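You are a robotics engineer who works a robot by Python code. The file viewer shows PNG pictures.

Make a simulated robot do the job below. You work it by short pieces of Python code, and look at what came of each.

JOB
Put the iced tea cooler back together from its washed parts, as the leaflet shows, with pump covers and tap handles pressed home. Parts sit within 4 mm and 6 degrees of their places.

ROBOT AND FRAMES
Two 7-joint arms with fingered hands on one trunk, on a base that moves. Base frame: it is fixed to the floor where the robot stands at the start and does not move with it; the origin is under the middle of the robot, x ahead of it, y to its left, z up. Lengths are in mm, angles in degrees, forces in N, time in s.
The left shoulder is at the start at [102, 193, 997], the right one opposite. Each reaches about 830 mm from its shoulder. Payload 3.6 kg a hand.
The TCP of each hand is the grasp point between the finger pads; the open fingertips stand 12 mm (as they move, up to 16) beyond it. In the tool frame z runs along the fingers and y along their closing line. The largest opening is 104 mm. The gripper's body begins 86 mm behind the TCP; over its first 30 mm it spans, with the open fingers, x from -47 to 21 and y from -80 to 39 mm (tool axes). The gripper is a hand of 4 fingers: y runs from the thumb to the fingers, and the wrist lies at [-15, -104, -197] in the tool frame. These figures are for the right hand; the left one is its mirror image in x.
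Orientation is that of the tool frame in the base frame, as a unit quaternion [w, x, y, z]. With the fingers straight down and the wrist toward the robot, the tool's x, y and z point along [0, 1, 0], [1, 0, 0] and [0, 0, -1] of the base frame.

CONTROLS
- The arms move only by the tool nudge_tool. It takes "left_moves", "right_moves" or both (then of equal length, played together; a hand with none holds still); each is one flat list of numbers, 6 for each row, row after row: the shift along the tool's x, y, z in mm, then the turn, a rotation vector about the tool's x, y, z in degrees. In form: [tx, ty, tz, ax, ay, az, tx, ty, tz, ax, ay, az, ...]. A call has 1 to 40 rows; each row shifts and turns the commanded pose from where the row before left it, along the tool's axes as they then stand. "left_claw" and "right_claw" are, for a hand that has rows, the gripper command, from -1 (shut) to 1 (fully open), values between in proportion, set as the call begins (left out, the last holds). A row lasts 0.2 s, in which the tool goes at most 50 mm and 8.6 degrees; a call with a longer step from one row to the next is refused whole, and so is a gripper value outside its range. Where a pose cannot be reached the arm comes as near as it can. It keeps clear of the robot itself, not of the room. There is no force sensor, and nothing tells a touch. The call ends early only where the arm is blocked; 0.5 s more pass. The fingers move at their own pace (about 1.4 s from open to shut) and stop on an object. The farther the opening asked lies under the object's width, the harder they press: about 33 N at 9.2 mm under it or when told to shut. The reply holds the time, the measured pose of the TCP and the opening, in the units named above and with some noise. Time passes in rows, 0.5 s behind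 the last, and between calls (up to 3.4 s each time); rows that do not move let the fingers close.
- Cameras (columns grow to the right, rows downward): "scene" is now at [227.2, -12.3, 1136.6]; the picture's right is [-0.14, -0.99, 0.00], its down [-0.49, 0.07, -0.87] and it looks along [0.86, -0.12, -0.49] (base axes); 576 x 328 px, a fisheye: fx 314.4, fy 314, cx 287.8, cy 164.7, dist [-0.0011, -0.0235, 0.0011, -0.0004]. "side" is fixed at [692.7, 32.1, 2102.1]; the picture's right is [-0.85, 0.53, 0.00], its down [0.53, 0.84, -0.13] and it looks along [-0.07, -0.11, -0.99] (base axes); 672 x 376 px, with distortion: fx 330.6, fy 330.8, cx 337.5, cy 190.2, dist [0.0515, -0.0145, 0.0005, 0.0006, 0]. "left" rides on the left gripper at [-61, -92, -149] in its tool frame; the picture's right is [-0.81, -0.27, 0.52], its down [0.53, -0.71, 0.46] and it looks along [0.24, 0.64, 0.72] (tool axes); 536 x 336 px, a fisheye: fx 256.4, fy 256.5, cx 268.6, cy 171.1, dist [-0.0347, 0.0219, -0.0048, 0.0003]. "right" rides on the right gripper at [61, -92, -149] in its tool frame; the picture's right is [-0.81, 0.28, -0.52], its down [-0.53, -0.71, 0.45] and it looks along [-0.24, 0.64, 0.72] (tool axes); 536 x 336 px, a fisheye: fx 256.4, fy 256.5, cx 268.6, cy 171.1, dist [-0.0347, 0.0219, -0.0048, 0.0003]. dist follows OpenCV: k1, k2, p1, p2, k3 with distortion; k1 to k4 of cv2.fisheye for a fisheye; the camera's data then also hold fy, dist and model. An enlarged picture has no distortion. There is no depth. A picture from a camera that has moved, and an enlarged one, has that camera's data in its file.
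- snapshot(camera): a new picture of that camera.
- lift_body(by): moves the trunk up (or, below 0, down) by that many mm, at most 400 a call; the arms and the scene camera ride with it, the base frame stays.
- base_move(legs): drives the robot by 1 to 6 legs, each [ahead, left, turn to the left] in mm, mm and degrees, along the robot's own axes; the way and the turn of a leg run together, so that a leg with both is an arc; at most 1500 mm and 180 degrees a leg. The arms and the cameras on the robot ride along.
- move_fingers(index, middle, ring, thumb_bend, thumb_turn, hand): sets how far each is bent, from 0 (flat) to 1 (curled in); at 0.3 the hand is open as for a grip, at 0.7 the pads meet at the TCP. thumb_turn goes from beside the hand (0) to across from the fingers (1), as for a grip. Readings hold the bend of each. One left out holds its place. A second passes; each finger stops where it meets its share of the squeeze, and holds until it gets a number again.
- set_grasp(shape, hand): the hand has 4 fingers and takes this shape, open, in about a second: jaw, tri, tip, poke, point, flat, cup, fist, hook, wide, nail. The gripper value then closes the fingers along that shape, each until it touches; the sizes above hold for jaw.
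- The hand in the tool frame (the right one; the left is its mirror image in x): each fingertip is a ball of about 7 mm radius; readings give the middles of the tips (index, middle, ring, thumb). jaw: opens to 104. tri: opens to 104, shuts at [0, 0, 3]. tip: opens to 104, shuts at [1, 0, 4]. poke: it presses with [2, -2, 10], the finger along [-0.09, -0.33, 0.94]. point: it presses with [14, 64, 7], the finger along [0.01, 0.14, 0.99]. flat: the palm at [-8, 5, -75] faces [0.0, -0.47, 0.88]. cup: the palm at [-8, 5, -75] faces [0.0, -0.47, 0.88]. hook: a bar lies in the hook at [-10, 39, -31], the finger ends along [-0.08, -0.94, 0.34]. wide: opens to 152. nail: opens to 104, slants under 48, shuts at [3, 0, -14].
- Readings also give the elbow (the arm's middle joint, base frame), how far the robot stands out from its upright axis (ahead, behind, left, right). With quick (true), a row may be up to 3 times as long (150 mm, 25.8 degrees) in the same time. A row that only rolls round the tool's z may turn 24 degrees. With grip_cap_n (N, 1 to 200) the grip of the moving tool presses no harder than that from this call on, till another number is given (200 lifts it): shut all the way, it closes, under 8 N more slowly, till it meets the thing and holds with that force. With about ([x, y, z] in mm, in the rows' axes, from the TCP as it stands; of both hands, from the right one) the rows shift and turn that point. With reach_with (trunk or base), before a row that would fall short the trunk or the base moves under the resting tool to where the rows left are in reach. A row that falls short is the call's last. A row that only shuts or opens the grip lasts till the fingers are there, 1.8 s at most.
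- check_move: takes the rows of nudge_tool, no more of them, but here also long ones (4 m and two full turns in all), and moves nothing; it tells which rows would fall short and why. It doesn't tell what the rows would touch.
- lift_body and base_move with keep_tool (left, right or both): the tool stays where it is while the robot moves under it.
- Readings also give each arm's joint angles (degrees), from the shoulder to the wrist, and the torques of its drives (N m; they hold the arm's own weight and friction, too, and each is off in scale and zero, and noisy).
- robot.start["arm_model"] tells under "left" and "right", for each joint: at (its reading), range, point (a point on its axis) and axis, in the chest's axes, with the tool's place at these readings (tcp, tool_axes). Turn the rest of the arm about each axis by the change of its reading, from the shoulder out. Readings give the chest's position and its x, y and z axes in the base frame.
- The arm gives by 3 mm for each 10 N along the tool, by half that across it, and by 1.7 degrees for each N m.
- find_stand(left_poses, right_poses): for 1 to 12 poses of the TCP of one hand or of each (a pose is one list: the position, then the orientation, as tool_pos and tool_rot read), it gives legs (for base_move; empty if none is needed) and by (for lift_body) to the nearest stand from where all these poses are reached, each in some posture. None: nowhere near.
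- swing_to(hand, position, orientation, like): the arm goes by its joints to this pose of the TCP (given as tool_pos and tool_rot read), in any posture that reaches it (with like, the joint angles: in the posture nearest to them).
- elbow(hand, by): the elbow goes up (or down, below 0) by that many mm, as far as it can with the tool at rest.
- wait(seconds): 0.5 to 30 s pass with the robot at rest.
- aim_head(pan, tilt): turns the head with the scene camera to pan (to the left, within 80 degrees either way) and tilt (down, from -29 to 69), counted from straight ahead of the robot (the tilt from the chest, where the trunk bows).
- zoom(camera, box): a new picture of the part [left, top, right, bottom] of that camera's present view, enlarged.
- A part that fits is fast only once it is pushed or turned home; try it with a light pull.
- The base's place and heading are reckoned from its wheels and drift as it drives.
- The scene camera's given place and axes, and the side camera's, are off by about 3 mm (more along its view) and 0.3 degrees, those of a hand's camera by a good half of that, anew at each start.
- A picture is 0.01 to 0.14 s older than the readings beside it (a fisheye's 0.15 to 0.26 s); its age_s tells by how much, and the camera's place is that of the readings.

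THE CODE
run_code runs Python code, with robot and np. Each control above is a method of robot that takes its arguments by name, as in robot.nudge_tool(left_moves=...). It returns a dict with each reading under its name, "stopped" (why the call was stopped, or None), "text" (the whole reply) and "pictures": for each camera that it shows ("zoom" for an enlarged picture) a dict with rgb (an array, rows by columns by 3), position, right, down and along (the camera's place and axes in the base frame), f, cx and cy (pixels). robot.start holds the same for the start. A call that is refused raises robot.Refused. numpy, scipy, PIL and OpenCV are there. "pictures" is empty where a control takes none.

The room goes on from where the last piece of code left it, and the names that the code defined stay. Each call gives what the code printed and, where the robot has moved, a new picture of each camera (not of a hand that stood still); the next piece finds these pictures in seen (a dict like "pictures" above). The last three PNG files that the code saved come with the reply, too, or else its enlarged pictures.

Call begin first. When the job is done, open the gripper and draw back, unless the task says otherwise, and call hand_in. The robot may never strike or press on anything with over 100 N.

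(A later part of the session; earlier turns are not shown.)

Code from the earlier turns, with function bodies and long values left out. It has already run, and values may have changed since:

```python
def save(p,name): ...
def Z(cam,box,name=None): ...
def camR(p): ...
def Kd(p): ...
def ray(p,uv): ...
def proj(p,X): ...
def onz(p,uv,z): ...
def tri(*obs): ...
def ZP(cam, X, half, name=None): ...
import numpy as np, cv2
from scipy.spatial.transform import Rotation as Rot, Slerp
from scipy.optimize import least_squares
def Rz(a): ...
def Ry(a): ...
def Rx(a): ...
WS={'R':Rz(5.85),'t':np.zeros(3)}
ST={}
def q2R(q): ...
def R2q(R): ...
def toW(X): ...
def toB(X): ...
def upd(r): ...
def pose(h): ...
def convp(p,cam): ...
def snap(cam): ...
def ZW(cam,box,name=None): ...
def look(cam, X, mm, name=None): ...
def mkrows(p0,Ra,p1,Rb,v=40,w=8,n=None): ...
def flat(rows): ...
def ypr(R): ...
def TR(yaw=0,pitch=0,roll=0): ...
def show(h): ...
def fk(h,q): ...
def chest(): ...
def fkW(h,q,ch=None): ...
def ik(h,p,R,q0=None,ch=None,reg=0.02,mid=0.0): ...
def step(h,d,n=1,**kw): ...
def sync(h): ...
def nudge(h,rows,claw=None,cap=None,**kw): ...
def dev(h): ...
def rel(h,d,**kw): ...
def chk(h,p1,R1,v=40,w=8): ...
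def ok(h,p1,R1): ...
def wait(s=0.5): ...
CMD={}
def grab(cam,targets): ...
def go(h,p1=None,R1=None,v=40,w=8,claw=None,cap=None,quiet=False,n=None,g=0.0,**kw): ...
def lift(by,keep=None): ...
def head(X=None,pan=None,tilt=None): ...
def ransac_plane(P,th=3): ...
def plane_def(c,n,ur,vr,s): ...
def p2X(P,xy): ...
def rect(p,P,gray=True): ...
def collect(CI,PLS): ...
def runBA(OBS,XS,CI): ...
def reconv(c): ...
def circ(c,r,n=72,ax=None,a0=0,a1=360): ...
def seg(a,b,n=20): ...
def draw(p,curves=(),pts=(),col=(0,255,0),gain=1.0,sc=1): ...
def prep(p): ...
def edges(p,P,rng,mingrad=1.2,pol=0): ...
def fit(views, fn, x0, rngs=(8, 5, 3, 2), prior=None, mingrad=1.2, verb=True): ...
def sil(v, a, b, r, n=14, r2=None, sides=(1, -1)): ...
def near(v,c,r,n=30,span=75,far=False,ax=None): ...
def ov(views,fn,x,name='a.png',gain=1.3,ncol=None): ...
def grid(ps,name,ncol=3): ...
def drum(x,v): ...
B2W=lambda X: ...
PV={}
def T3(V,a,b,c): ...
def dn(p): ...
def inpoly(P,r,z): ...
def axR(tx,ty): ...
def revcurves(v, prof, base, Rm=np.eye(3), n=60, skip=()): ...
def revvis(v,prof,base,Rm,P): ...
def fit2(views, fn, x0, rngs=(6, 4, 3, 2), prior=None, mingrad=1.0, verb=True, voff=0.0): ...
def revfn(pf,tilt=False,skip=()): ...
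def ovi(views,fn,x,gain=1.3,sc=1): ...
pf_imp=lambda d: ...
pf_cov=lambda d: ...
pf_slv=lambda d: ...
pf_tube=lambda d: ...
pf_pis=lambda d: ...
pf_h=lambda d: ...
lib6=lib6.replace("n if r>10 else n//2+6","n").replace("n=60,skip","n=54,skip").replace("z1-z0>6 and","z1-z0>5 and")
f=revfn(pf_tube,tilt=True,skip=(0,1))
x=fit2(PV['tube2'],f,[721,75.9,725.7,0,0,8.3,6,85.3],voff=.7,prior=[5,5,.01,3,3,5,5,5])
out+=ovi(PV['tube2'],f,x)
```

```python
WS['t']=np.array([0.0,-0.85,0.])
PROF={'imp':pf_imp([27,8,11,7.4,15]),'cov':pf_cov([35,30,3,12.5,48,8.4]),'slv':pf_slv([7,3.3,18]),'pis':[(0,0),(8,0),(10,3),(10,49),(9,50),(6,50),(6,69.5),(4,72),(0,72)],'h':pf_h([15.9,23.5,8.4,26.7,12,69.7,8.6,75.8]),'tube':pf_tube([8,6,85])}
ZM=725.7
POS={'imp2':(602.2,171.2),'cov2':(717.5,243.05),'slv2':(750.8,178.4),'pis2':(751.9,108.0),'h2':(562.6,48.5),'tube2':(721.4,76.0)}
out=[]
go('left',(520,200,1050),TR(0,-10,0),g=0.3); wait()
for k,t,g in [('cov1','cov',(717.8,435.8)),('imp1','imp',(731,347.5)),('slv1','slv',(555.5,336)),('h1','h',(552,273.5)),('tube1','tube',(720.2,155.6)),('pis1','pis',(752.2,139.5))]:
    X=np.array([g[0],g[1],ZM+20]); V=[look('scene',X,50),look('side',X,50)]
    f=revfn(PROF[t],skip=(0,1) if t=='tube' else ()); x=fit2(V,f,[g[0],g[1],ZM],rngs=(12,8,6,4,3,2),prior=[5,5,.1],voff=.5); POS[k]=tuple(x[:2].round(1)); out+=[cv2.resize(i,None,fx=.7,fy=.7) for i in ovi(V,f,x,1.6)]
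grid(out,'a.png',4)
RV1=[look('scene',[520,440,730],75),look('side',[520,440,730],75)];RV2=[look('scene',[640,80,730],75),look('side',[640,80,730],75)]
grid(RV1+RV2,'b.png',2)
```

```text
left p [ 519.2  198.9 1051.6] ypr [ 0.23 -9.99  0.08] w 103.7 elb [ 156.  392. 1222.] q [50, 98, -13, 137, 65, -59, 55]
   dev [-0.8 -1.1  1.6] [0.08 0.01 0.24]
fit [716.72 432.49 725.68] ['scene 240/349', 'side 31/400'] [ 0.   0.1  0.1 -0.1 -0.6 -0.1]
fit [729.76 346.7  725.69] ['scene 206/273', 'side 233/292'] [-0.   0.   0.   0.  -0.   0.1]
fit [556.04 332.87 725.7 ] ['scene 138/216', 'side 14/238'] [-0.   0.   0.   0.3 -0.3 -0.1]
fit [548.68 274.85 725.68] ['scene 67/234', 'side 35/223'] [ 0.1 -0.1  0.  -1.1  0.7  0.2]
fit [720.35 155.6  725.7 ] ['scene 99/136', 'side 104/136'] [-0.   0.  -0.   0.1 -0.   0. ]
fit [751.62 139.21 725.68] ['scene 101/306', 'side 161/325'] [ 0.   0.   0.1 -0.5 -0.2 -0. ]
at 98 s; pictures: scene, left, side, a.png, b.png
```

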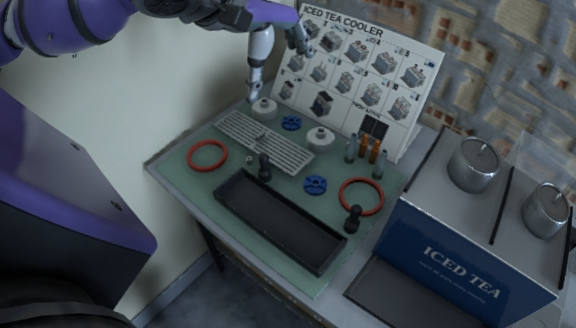

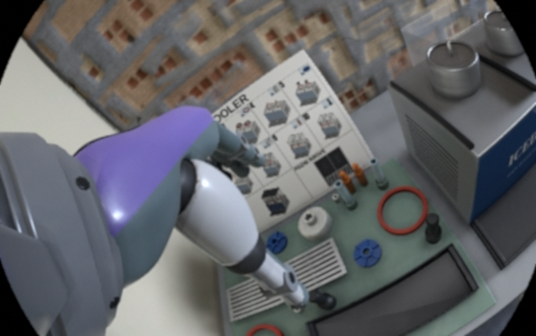

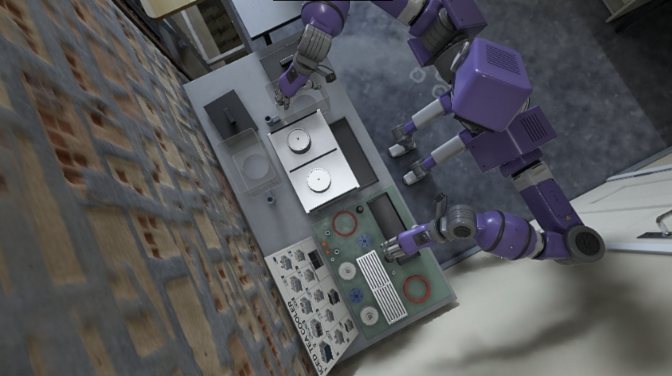

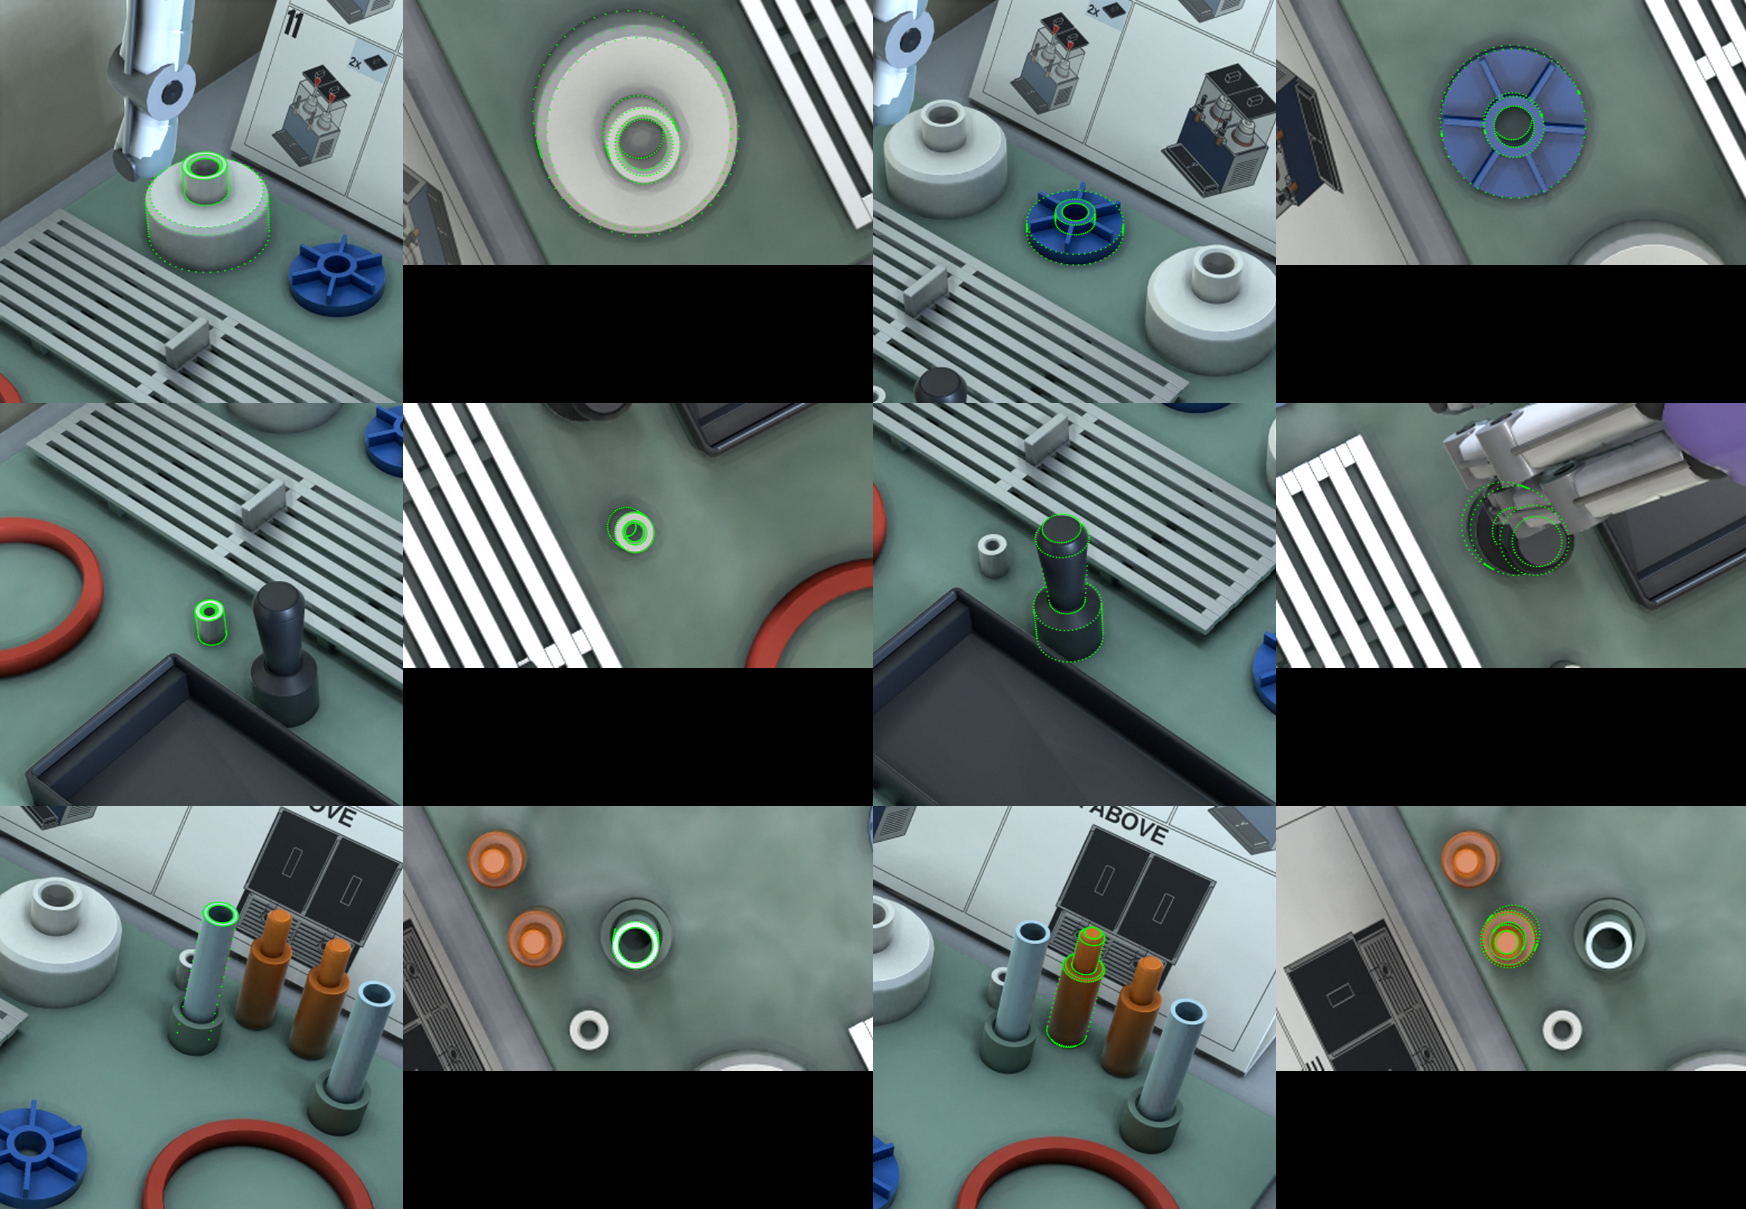

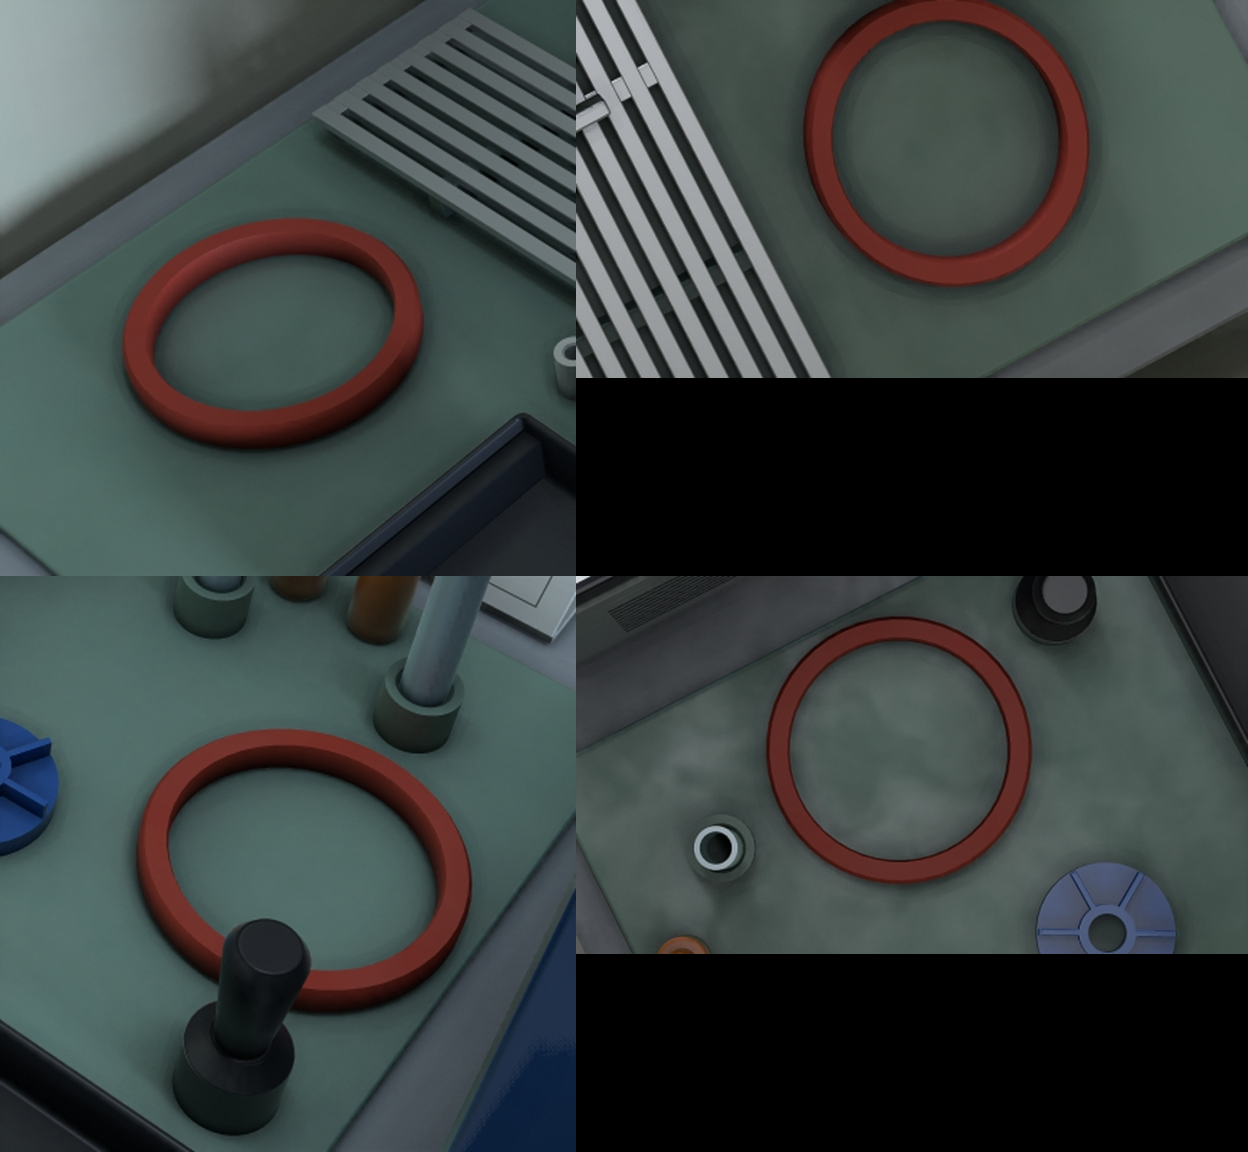

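```python
pf_ring=lambda d:[(d[0]+d[3],0),(d[1]-d[3],0),(d[1],d[4]),(d[1],d[2]-d[4]),(d[1]-d[3],d[2]),(d[0]+d[3],d[2]),(d[0],d[2]-d[4]),(d[0],d[4])]
a=onz(RV1[1],(946-576,139),735);b=onz(RV2[1],(899-576,749-576),735);print(a,b)
f=revfn(pf_ring);out=[]
x=fit2(RV2,f,[b[0],b[1],ZM,43,53,10,1.5,2.5],prior=[5,5,.1,3,3,3,1,1],voff=.5);out+=ovi(RV2,f,x);POS['ring2']=tuple(x[:2])
x=fit2(RV1,f,np.r_[a[:2],x[2:]],prior=[5,5,.1,1,1,1,.3,.3],voff=.5);out+=ovi(RV1,f,x);POS['ring1']=tuple(x[:2])
grid(out,'a.png',2)
go('left',(560,420,1100),TR(10,-10,0),g=0.3)
head([480,0,730])
TV=[look('scene',[480,60,735],90),look('scene',[480,300,735],90),look('side',[480,180,735],120)]
SV=[look('scene',[490,-60,735],90),look('scene',[490,-300,735],90),look('side',[490,-180,735],130)]
grid([draw(v,gain=2) for v in TV],'b.png');grid([draw(v,gain=2) for v in SV],'c.png')
```

```text
[502.58 429.46 735.  ] [642.41  72.34 735.  ]
Traceback (most recent call last):
  File "code27", line 5, in <module>
    x=fit2(RV2,f,[b[0],b[1],ZM,43,53,10,1.5,2.5],prior=[5,5,.1,3,3,3,1,1],voff=.5);out+=ovi(RV2,f,x);POS['ring2']=tuple(x[:2])
ValueError: operands could not be broadcast together with shapes (460,2) (432,2)
at 98 s; pictures: none, as the robot has not moved
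```

```python
lib6=lib6.replace("z1-z0>5 and","z1-z0>9.3 and")
open('lib6.py','w').write(lib6); exec(lib6)
f=revfn(pf_ring);out=[]
x=fit2(RV2,f,[b[0],b[1],ZM,43,53,10,1.5,2.5],prior=[5,5,.1,3,3,3,1,1],voff=.5);out+=ovi(RV2,f,x);POS['ring2']=tuple(x[:2])
x=fit2(RV1,f,np.r_[a[:2],x[2:]],prior=[5,5,.1,1,1,1,.3,.3],voff=.5);out+=ovi(RV1,f,x);POS['ring1']=tuple(x[:2])
grid(out,'a.png',2)
go('left',(560,420,1100),TR(10,-10,0),g=0.3)
head([480,0,730])
TV=[look('scene',[480,60,735],90),look('scene',[480,300,735],90),look('side',[480,180,735],120)]
SV=[look('scene',[490,-60,735],90),look('scene',[490,-300,735],90),look('side',[490,-180,735],130)]
grid([draw(v,gain=2) for v in TV],'b.png');grid([draw(v,gain=2) for v in SV],'c.png')
```

```text
fit [642.37  72.2  725.7   42.59  51.97  10.36   0.13   1.34] ['scene 111/266', 'side 153/236'] [ 0.   0.   0.  -0.2 -0.   0. ]
fit [502.15 429.95 725.7   42.68  51.96   9.75   0.21   1.4 ] ['scene 99/268', 'side 140/261'] [-0.  -0.  -0.   0.1  0.   0. ]
left p [ 558.6  422.8 1099.3] ypr [10.08 -9.99  0.04] w 103.8 elb [ 135.  386. 1244.] q [57, 105, -24, 97, 93, -48, 14]
   dev [-1.4  2.8 -0.7] [0.03 0.02 0.08]
at 101 s; pictures: scene, left, side, a.png, b.png, c.png
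```

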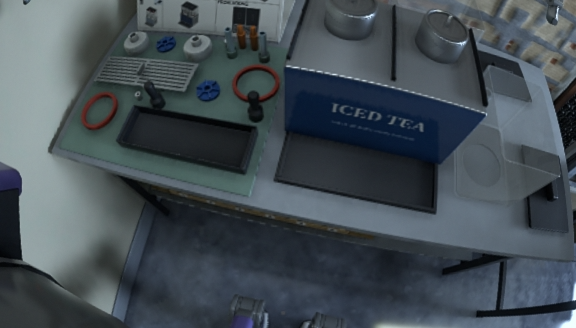

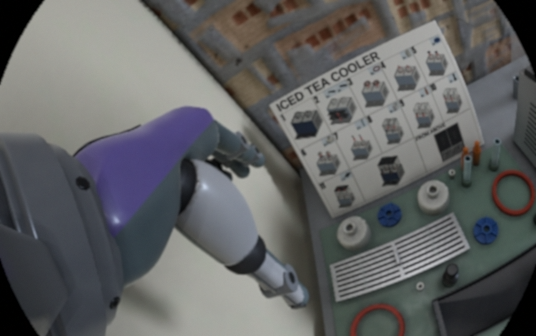

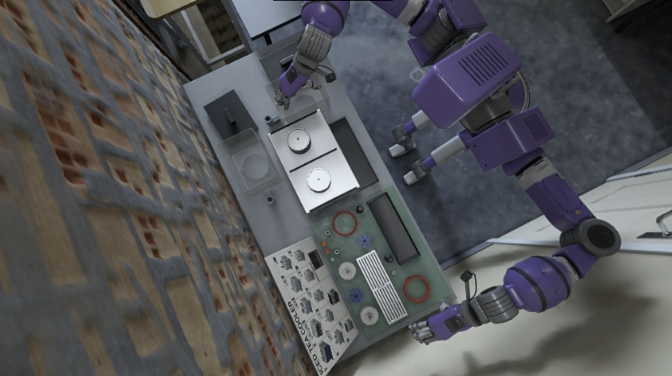

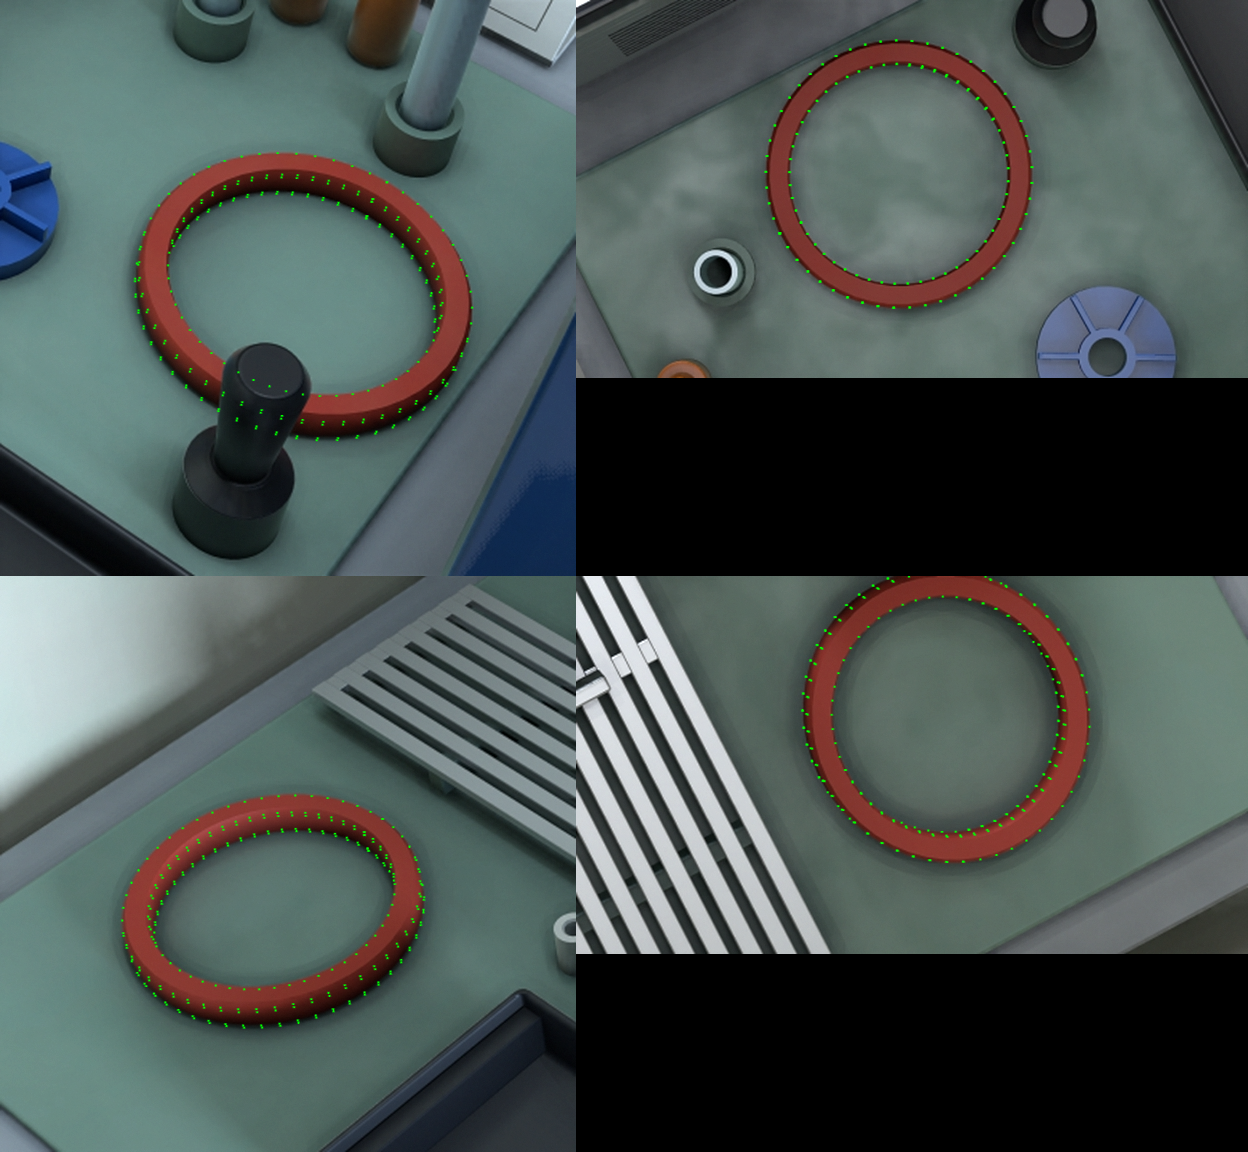

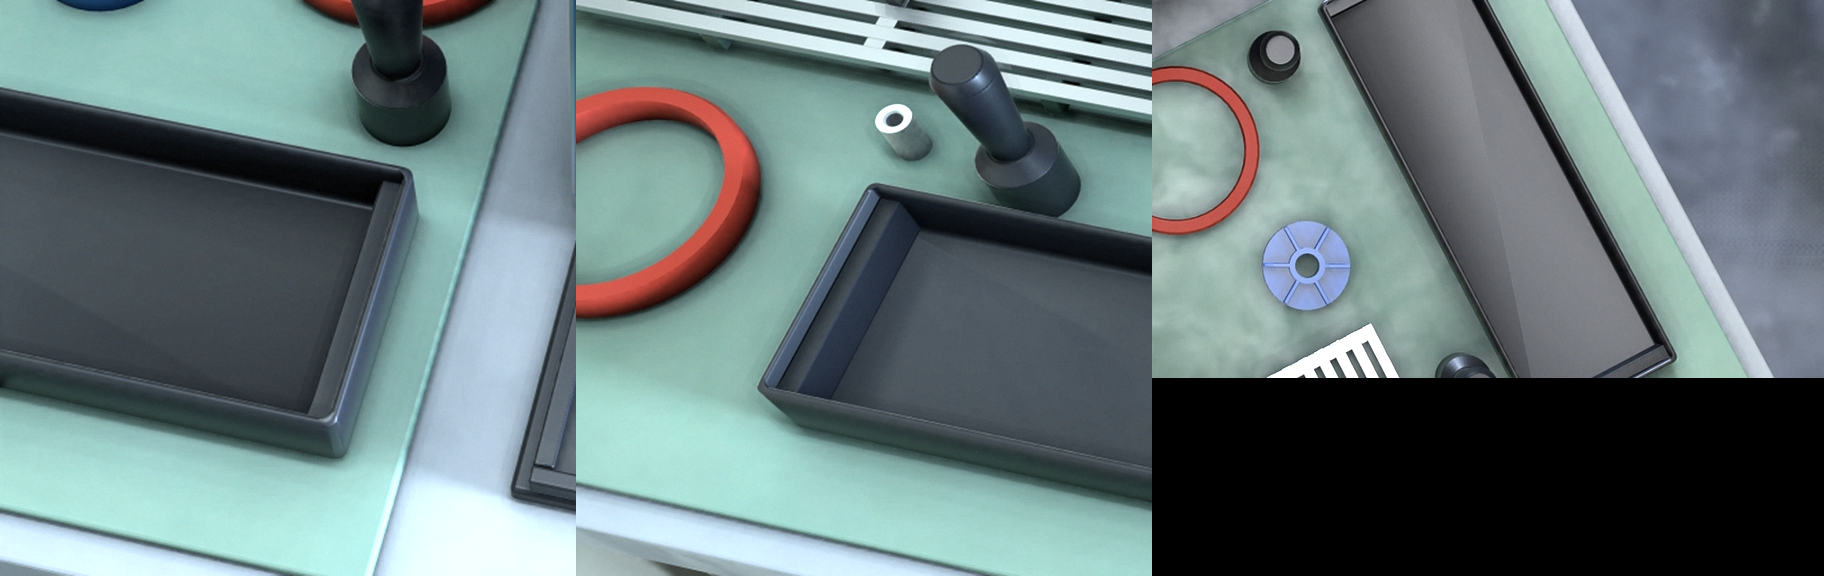

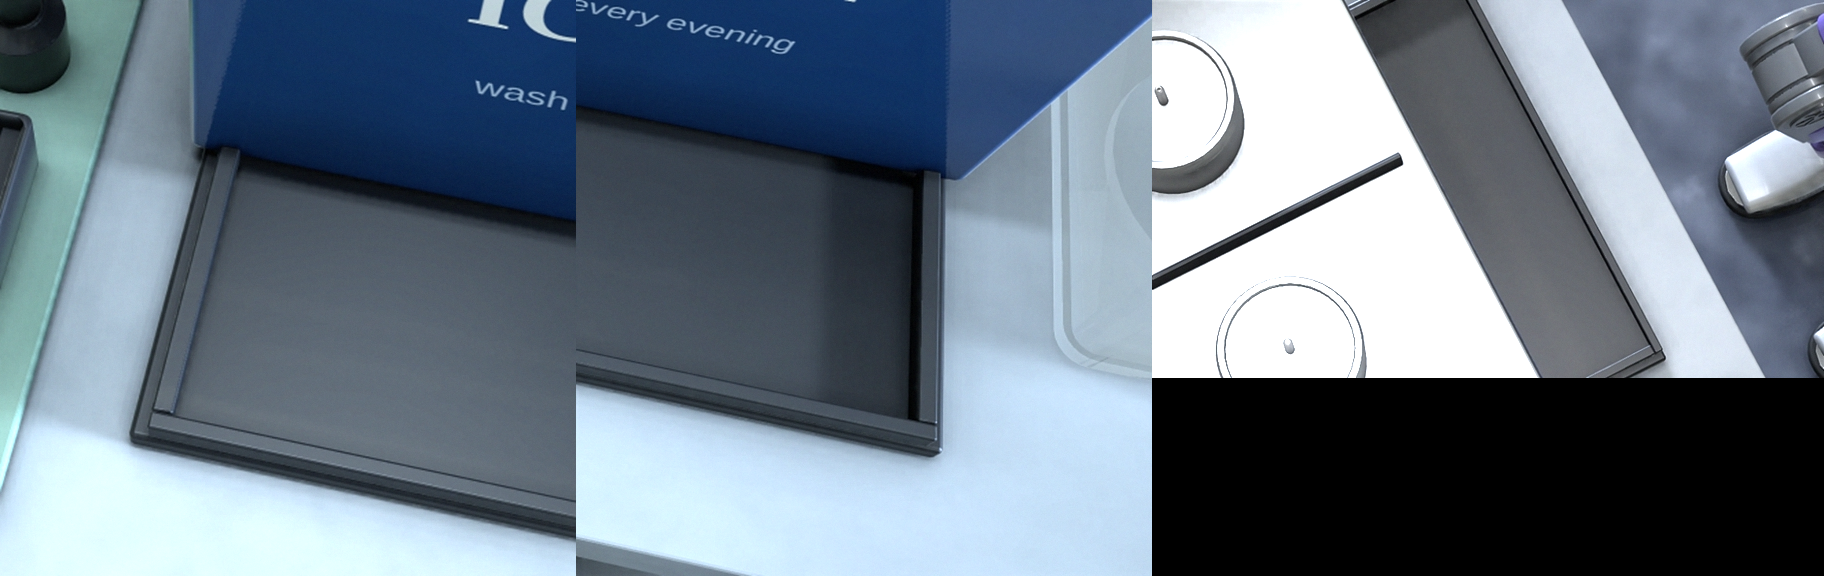

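```python
PROF['ring']=[(43.5,0),(51,0),(52,2),(52,8),(51,10),(43.5,10),(42.6,8),(42.6,2)]
go('left',(520,250,980),TR(0,0,0),g=0.3)
go('left',(470,200,880),TR(0,0,0),g=0.3);wait()
L1=[look('left',[480,60,735],70),look('left',[490,-50,735],80),look('left',[480,300,735],70)]
grid([draw(v,gain=2) for v in L1],'a.png')
go('right',(500,-420,1000),TR(0,0,0),g=0.3)
go('right',(440,-420,950),TR(0,0,0),g=0.3);wait()
R1=[look('right',[490,-300,735],80),look('right',[490,-60,735],80)]
grid([draw(v,gain=2) for v in R1],'b.png')
```

```text
left p [519.9 249.3 979.9] ypr [0.17 0.   0.  ] w 103.8 elb [ 158.  392. 1212.] q [48, 98, -24, 126, 70, -53, 43]
   dev [-0.1 -0.7 -0.1] [-0.    0.    0.17]
left p [473.2 199.1 881. ] ypr [ 0.34 -0.16  0.01] w 103.8 elb [ 165.  399. 1181.] q [42, 94, -38, 137, 38, -50, 67]
   dev [ 3.2 -0.9  1. ] [ 0.01 -0.16  0.34]
right p [ 499.5 -418.5 1001.9] ypr [ 0.1  -0.25 -0.23] w 103.8 elb [ 172. -612. 1173.] q [134, 91, -100, 135, -113, 68, -132]
   dev [-0.5  1.5  1.9] [-0.23 -0.25  0.1 ]
right p [ 450.9 -421.   957.8] ypr [0.17 0.17 0.15] w 103.8 elb [ 117. -613. 1157.] q [129, 101, -102, 144, -120, 64, -130]
   dev [10.9 -1.   7.8] [0.15 0.17 0.17]
at 107 s; pictures: scene, right, left, side, a.png, b.png
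```

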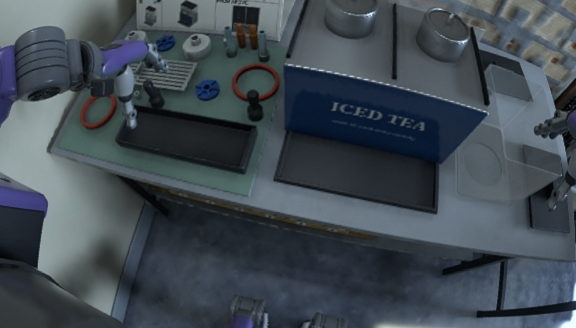

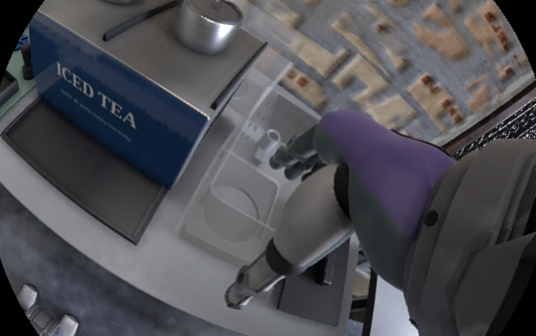

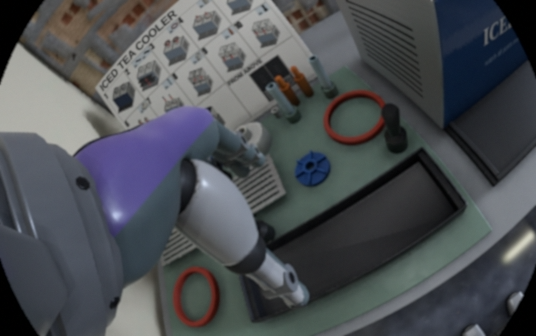

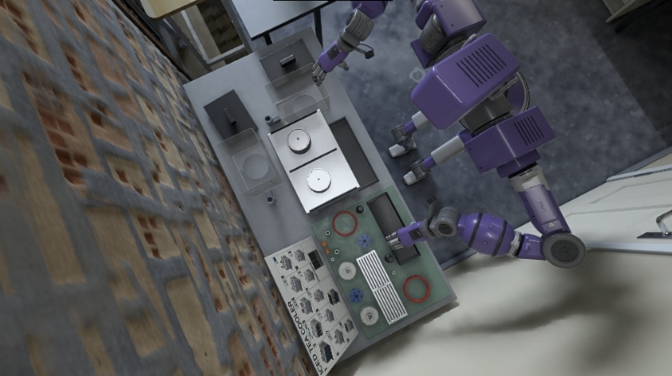

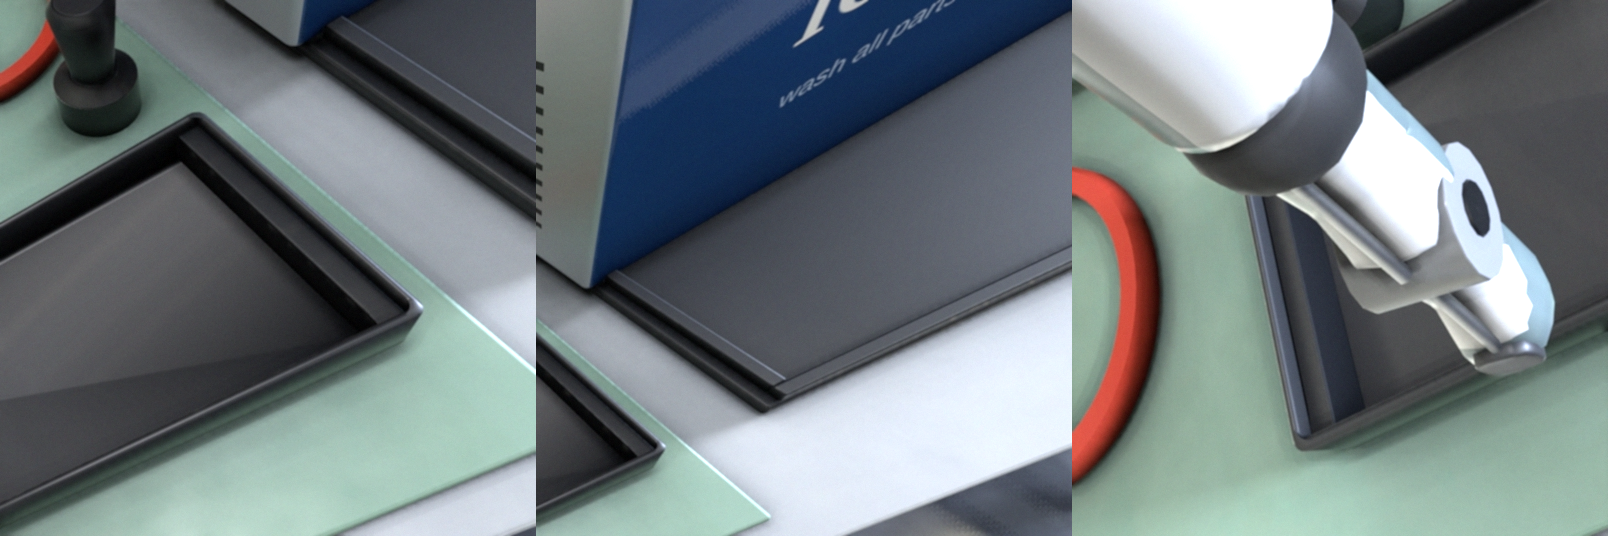

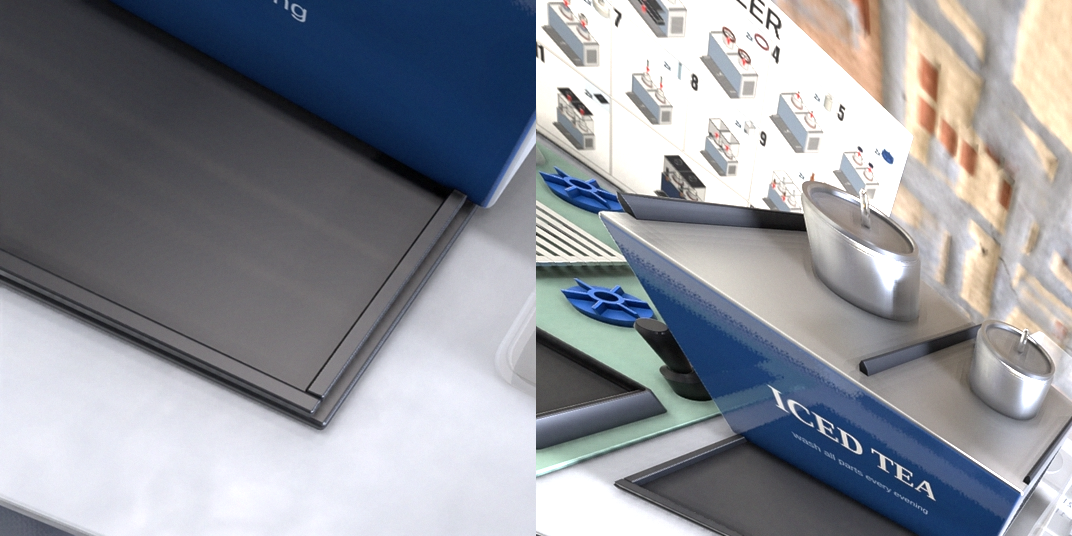

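```python
def extra(r):
    keys=[k for k in r.keys()]
    L=[l for l in r['text'].split('\n') if not any(l.startswith(k+':') for k in keys) and 'joints allow a turn' not in l]
    return '\n'.join(L)
print(extra(ST))
sync('right')
print('Lrim',[tri((SV[0],a),(L1[1],b)) for a,b in [((219,148),(73,277)),((239,151),(84,270)),((154,409),(237,385)),((173,413),(249,378))]])
print('Rrim',[tri((SV[1],a),(R1[0],b)) for a,b in [((348,172),(454,190)),((365,174),(467,196)),((344,421),(308,391)),((361,424),(321,398)),((360,441),(314,413)),((363,452),(322,425)),((333,418),(303,389))]])
print('mach bottom', tri((SV[0],(195,147)),(L1[1],(55,288))), tri((SV[1],(373,180)),(R1[0],(483,207))))
print('tray', tri((TV[0],(409,168)),(L1[0],(197,114))), tri((TV[0],(333,422)),(L1[0],(421,307))), tri((TV[1],(183,388)),(L1[2],(226,443))))
print('tray ledge', tri((TV[0],(383,182)),(L1[0],(180,137))), tri((TV[0],(373,207)),(L1[0],(182,163))))
print(onz(TV[1],[(295,185),(183,388)],751.5))
```

```text
Lrim [(array([534.7, -26.9, 736.8]), array([0.7, 0.7])), (array([534.8, -33.7, 737.5]), array([0.6, 0.6])), (array([439.7, -28.6, 735.9]), array([0.3, 0.3])), (array([440.2, -34.6, 735.3]), array([0.1, 0.1]))]
Rrim [(array([ 538.1, -328.1,  736.8]), array([0.6, 0.6])), (array([ 538.4, -334. ,  737.3]), array([0.6, 0.6])), (array([ 441.8, -329.2,  737.4]), array([0.4, 0.4])), (array([ 441.4, -334.3,  738.7]), array([0.6, 0.6])), (array([ 436.5, -335.3,  736.1]), array([0.4, 0.4])), (array([ 435.5, -339.6,  729. ]), array([0.4, 0.4])), (array([ 442.8, -327. ,  734.2]), array([0.9, 0.9]))]
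mach bottom (array([536.9, -18.2, 730.9]), array([0.3, 0.3])) (array([ 542.6, -341.6,  726.9]), array([0.6, 0.6]))
tray (array([522.8,  34. , 752.7]), array([1.1, 1.1])) (array([432.1,  32.2, 752.6]), array([0.4, 0.4])) (array([429.7, 320.6, 751. ]), array([0.1, 0.1]))
tray ledge (array([520. ,  42.3, 746.8]), array([0.3, 0.3])) (array([515.1,  45.5, 737.1]), array([0.5, 0.5]))
[[519.99 320.86 751.5 ]
 [429.48 320.04 751.5 ]]
at 107 s; pictures: none, as the robot has not moved
```

```python
_nudge=nudge
def nudge(h,rows,claw=None,cap=None,**kw):
    r=_nudge(h,rows,claw,cap,**kw); e=extra(r)
    if e.strip(): print('NOTE:',e)
    return r
def grip(h,claw,cap=None,n=1):
    r=nudge(h,[[0]*6]*n,claw=claw,cap=cap); return r
def tips(h): return np.array(ST[h+'_fingertips'])
def shape(h,s): return upd(robot.set_grasp(shape=s,hand=h))
go('right',(520,-450,1080),TR(0,0,0),g=0.4)
go('left',(540,220,980),TR(-60,0,0),g=0.4)
head([540,200,1000])
FP={};out=[]
for s in('jaw','tri','tip','nail'):
    shape('left',s); FP[s]=[]
    for c in(1,0.5,0,-0.3,-0.5,-0.7,-0.85,-1):
        grip('left',c); FP[s].append((c,ST['left_gripper_width'],tips('left'),ST['left_bend'])); print(s,c,ST['left_gripper_width'],tips('left').tolist(),ST['left_bend'])
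        if c in(-0.7,) or (c==0 and s in('jaw','nail')): wait(); out.append(look('scene',CMD['left'][0]+[0,0,35],75))
grid([draw(v,gain=1.5) for v in out],'a.png')
```

```text
right p [ 517.9 -452.1 1080.9] ypr [ 0.01 -0.17 -0.15] w 103.8 elb [ 181. -616. 1179.] q [136, 88, -85, 125, -99, 78, -143]
   dev [-2.1 -2.1  0.9] [-0.15 -0.17  0.01]
left p [539.7 219.8 980.4] ypr [-60.14   0.     0.  ] w 103.8 elb [ 232.  374. 1091.] q [62, 71, -19, 102, 101, -80, -40]
   dev [-0.3 -0.2  0.4] [ 0.    0.   -0.14]
jaw 1 103.8 [[-5.8, 57.5, 2.7], [10.9, 57.8, 4.6], [27.2, 59.5, 0.8], [-0.3, -59.4, 1.5]] [0.3, 0.3, 0.3, 0.3, 0.97]
jaw 0.5 76.9 [[-5.5, 45.6, 3.6], [10.6, 46.3, 3.3], [26.7, 47.1, 0.1], [0.8, -46.3, 3.0]] [0.4, 0.4, 0.4, 0.4, 0.99]
jaw 0 47.3 [[-6.3, 31.0, 4.0], [11.2, 32.9, 3.1], [26.8, 33.8, 0.1], [-0.4, -29.5, 2.7]] [0.51, 0.51, 0.5, 0.53, 1.0]
jaw -0.3 34.4 [[-5.7, 24.8, 4.4], [11.5, 24.9, 3.8], [26.9, 26.0, 0.2], [0.4, -24.5, 2.8]] [0.56, 0.56, 0.56, 0.57, 1.0]
jaw -0.5 24.5 [[-5.7, 18.6, 3.8], [11.0, 19.5, 3.4], [26.8, 20.5, -0.4], [-0.1, -14.5, 1.9]] [0.62, 0.61, 0.6, 0.62, 1.0]
jaw -0.7 13.2 [[-6.1, 14.6, 3.3], [11.1, 15.6, 3.4], [26.4, 16.4, -0.2], [-0.3, -16.1, 3.3]] [0.64, 0.64, 0.64, 0.65, 1.0]
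jaw -0.85 9.2 [[-5.8, 8.6, 3.3], [11.3, 11.0, 3.3], [26.7, 11.9, -0.4], [1.3, -10.0, 2.6]] [0.69, 0.68, 0.67, 0.66, 1.0]
jaw -1 0.0 [[-6.1, 3.8, 3.9], [11.1, 3.2, 3.8], [27.0, 3.6, -0.2], [-0.2, -5.1, 3.2]] [0.7, 0.71, 0.71, 0.7, 1.0]
tri 1 97.7 [[-8.8, 56.7, 3.4], [9.0, 59.4, 4.6], [25.3, -7.1, -55.5], [0.1, -59.3, 1.9]] [0.31, 0.3, 0.95, 0.34, 0.97]
tri 0.5 77.3 [[-8.5, 46.2, 3.3], [9.1, 45.4, 3.4], [25.1, -6.8, -56.0], [-0.4, -46.2, 3.0]] [0.4, 0.4, 0.95, 0.41, 0.99]
tri 0 50.4 [[-7.3, 33.3, 3.7], [9.6, 33.3, 4.1], [25.0, -6.7, -54.6], [-0.5, -33.0, 3.3]] [0.5, 0.5, 0.95, 0.51, 1.0]
tri -0.3 35.7 [[-8.2, 25.0, 3.4], [9.2, 25.4, 4.6], [25.0, -6.7, -54.6], [0.4, -25.0, 2.6]] [0.56, 0.56, 0.95, 0.57, 1.0]
tri -0.5 26.4 [[-7.8, 19.8, 4.1], [8.9, 20.1, 3.9], [25.0, -6.7, -54.6], [0.8, -19.3, 3.5]] [0.6, 0.6, 0.95, 0.6, 1.0]
tri -0.7 13.9 [[-7.6, 12.8, 4.6], [8.6, 14.2, 4.0], [25.0, -6.9, -55.9], [-0.1, -15.0, 3.4]] [0.65, 0.65, 0.95, 0.65, 1.0]
tri -0.85 9.1 [[-8.5, 10.6, 3.7], [9.4, 10.4, 3.3], [25.0, -7.1, -55.4], [0.4, -9.8, 1.6]] [0.67, 0.68, 0.95, 0.67, 1.0]
tri -1 0.0 [[-8.5, 3.4, 4.5], [8.4, 1.9, 2.4], [24.6, -7.1, -57.5], [0.0, -0.9, 1.3]] [0.71, 0.72, 0.97, 0.7, 1.0]
tip 1 91.2 [[-0.4, 58.1, 2.4], [8.7, -4.0, -47.1], [24.2, -7.7, -54.8], [0.2, -59.9, 1.3]] [0.31, 0.93, 0.95, 0.35, 0.98]
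tip 0.5 75.2 [[-0.7, 45.0, 4.3], [8.7, -4.0, -47.1], [24.2, -7.7, -54.8], [-0.4, -47.3, 2.8]] [0.4, 0.93, 0.95, 0.42, 0.99]
tip 0 51.2 [[0.3, 32.5, 3.9], [8.7, -4.0, -47.1], [24.2, -7.7, -54.8], [-0.3, -34.2, 3.0]] [0.5, 0.93, 0.95, 0.51, 1.0]
tip -0.3 31.6 [[-1.2, 19.8, 3.1], [9.2, -4.0, -48.4], [24.9, -7.5, -56.7], [-1.3, -20.7, 2.2]] [0.6, 0.94, 0.95, 0.58, 1.0]
tip -0.5 23.8 [[-0.6, 20.2, 3.7], [9.2, -3.4, -46.5], [25.6, -7.1, -55.0], [0.0, -19.2, 3.4]] [0.6, 0.93, 0.95, 0.61, 1.0]
tip -0.7 13.0 [[-0.9, 12.8, 4.2], [9.2, -3.7, -47.5], [24.6, -6.6, -55.7], [-0.1, -14.5, 3.0]] [0.65, 0.93, 0.95, 0.65, 1.0]
tip -0.85 6.9 [[-0.7, 11.0, 4.6], [8.7, -4.0, -47.3], [25.4, -6.3, -54.8], [0.2, -12.4, 2.2]] [0.66, 0.93, 0.95, 0.68, 1.0]
tip -1 0.2 [[-1.4, 3.5, 4.0], [9.3, -2.8, -49.9], [24.9, -6.6, -58.0], [2.9, -2.5, 2.0]] [0.7, 0.95, 0.97, 0.7, 1.0]
nail 1 95.4 [[0.2, 53.4, 3.9], [8.9, -3.8, -47.6], [24.6, -7.1, -56.1], [0.0, -59.8, 1.9]] [0.33, 0.93, 0.95, 0.33, 0.97]
nail 0.5 76.1 [[-0.9, 43.1, 4.8], [9.2, -3.2, -47.9], [24.6, -7.1, -56.1], [-0.1, -42.4, 3.1]] [0.42, 0.93, 0.95, 0.42, 0.99]
nail 0 54.3 [[-0.2, 29.9, -9.3], [9.4, -4.1, -48.2], [24.6, -7.1, -56.1], [-0.2, -32.6, -8.7]] [0.59, 0.93, 0.96, 0.38, 1.0]
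nail -0.3 35.3 [[-2.1, 23.8, -13.8], [9.3, -4.0, -47.6], [25.2, -6.6, -56.1], [-0.9, -25.6, -14.8]] [0.68, 0.93, 0.95, 0.46, 1.0]
nail -0.5 25.4 [[-3.4, 18.6, -13.9], [9.1, -4.2, -46.9], [24.5, -6.8, -54.7], [-2.0, -21.1, -14.9]] [0.71, 0.93, 0.95, 0.5, 1.0]
nail -0.7 16.5 [[-3.0, 14.3, -14.5], [9.1, -4.2, -46.9], [24.5, -6.8, -54.7], [-1.5, -15.2, -15.0]] [0.73, 0.93, 0.95, 0.5, 1.0]
nail -0.85 7.1 [[-3.3, 10.7, -13.6], [9.1, -4.2, -46.9], [24.5, -6.8, -54.7], [-2.9, -11.8, -16.1]] [0.74, 0.93, 0.95, 0.5, 1.0]
nail -1 0.0 [[-4.5, 4.9, -12.4], [8.2, -4.0, -48.0], [25.0, -6.9, -55.6], [-2.0, -7.1, -15.2]] [0.76, 0.93, 0.95, 0.51, 1.0]
at 153 s; pictures: scene, right, left, side, a.png
```

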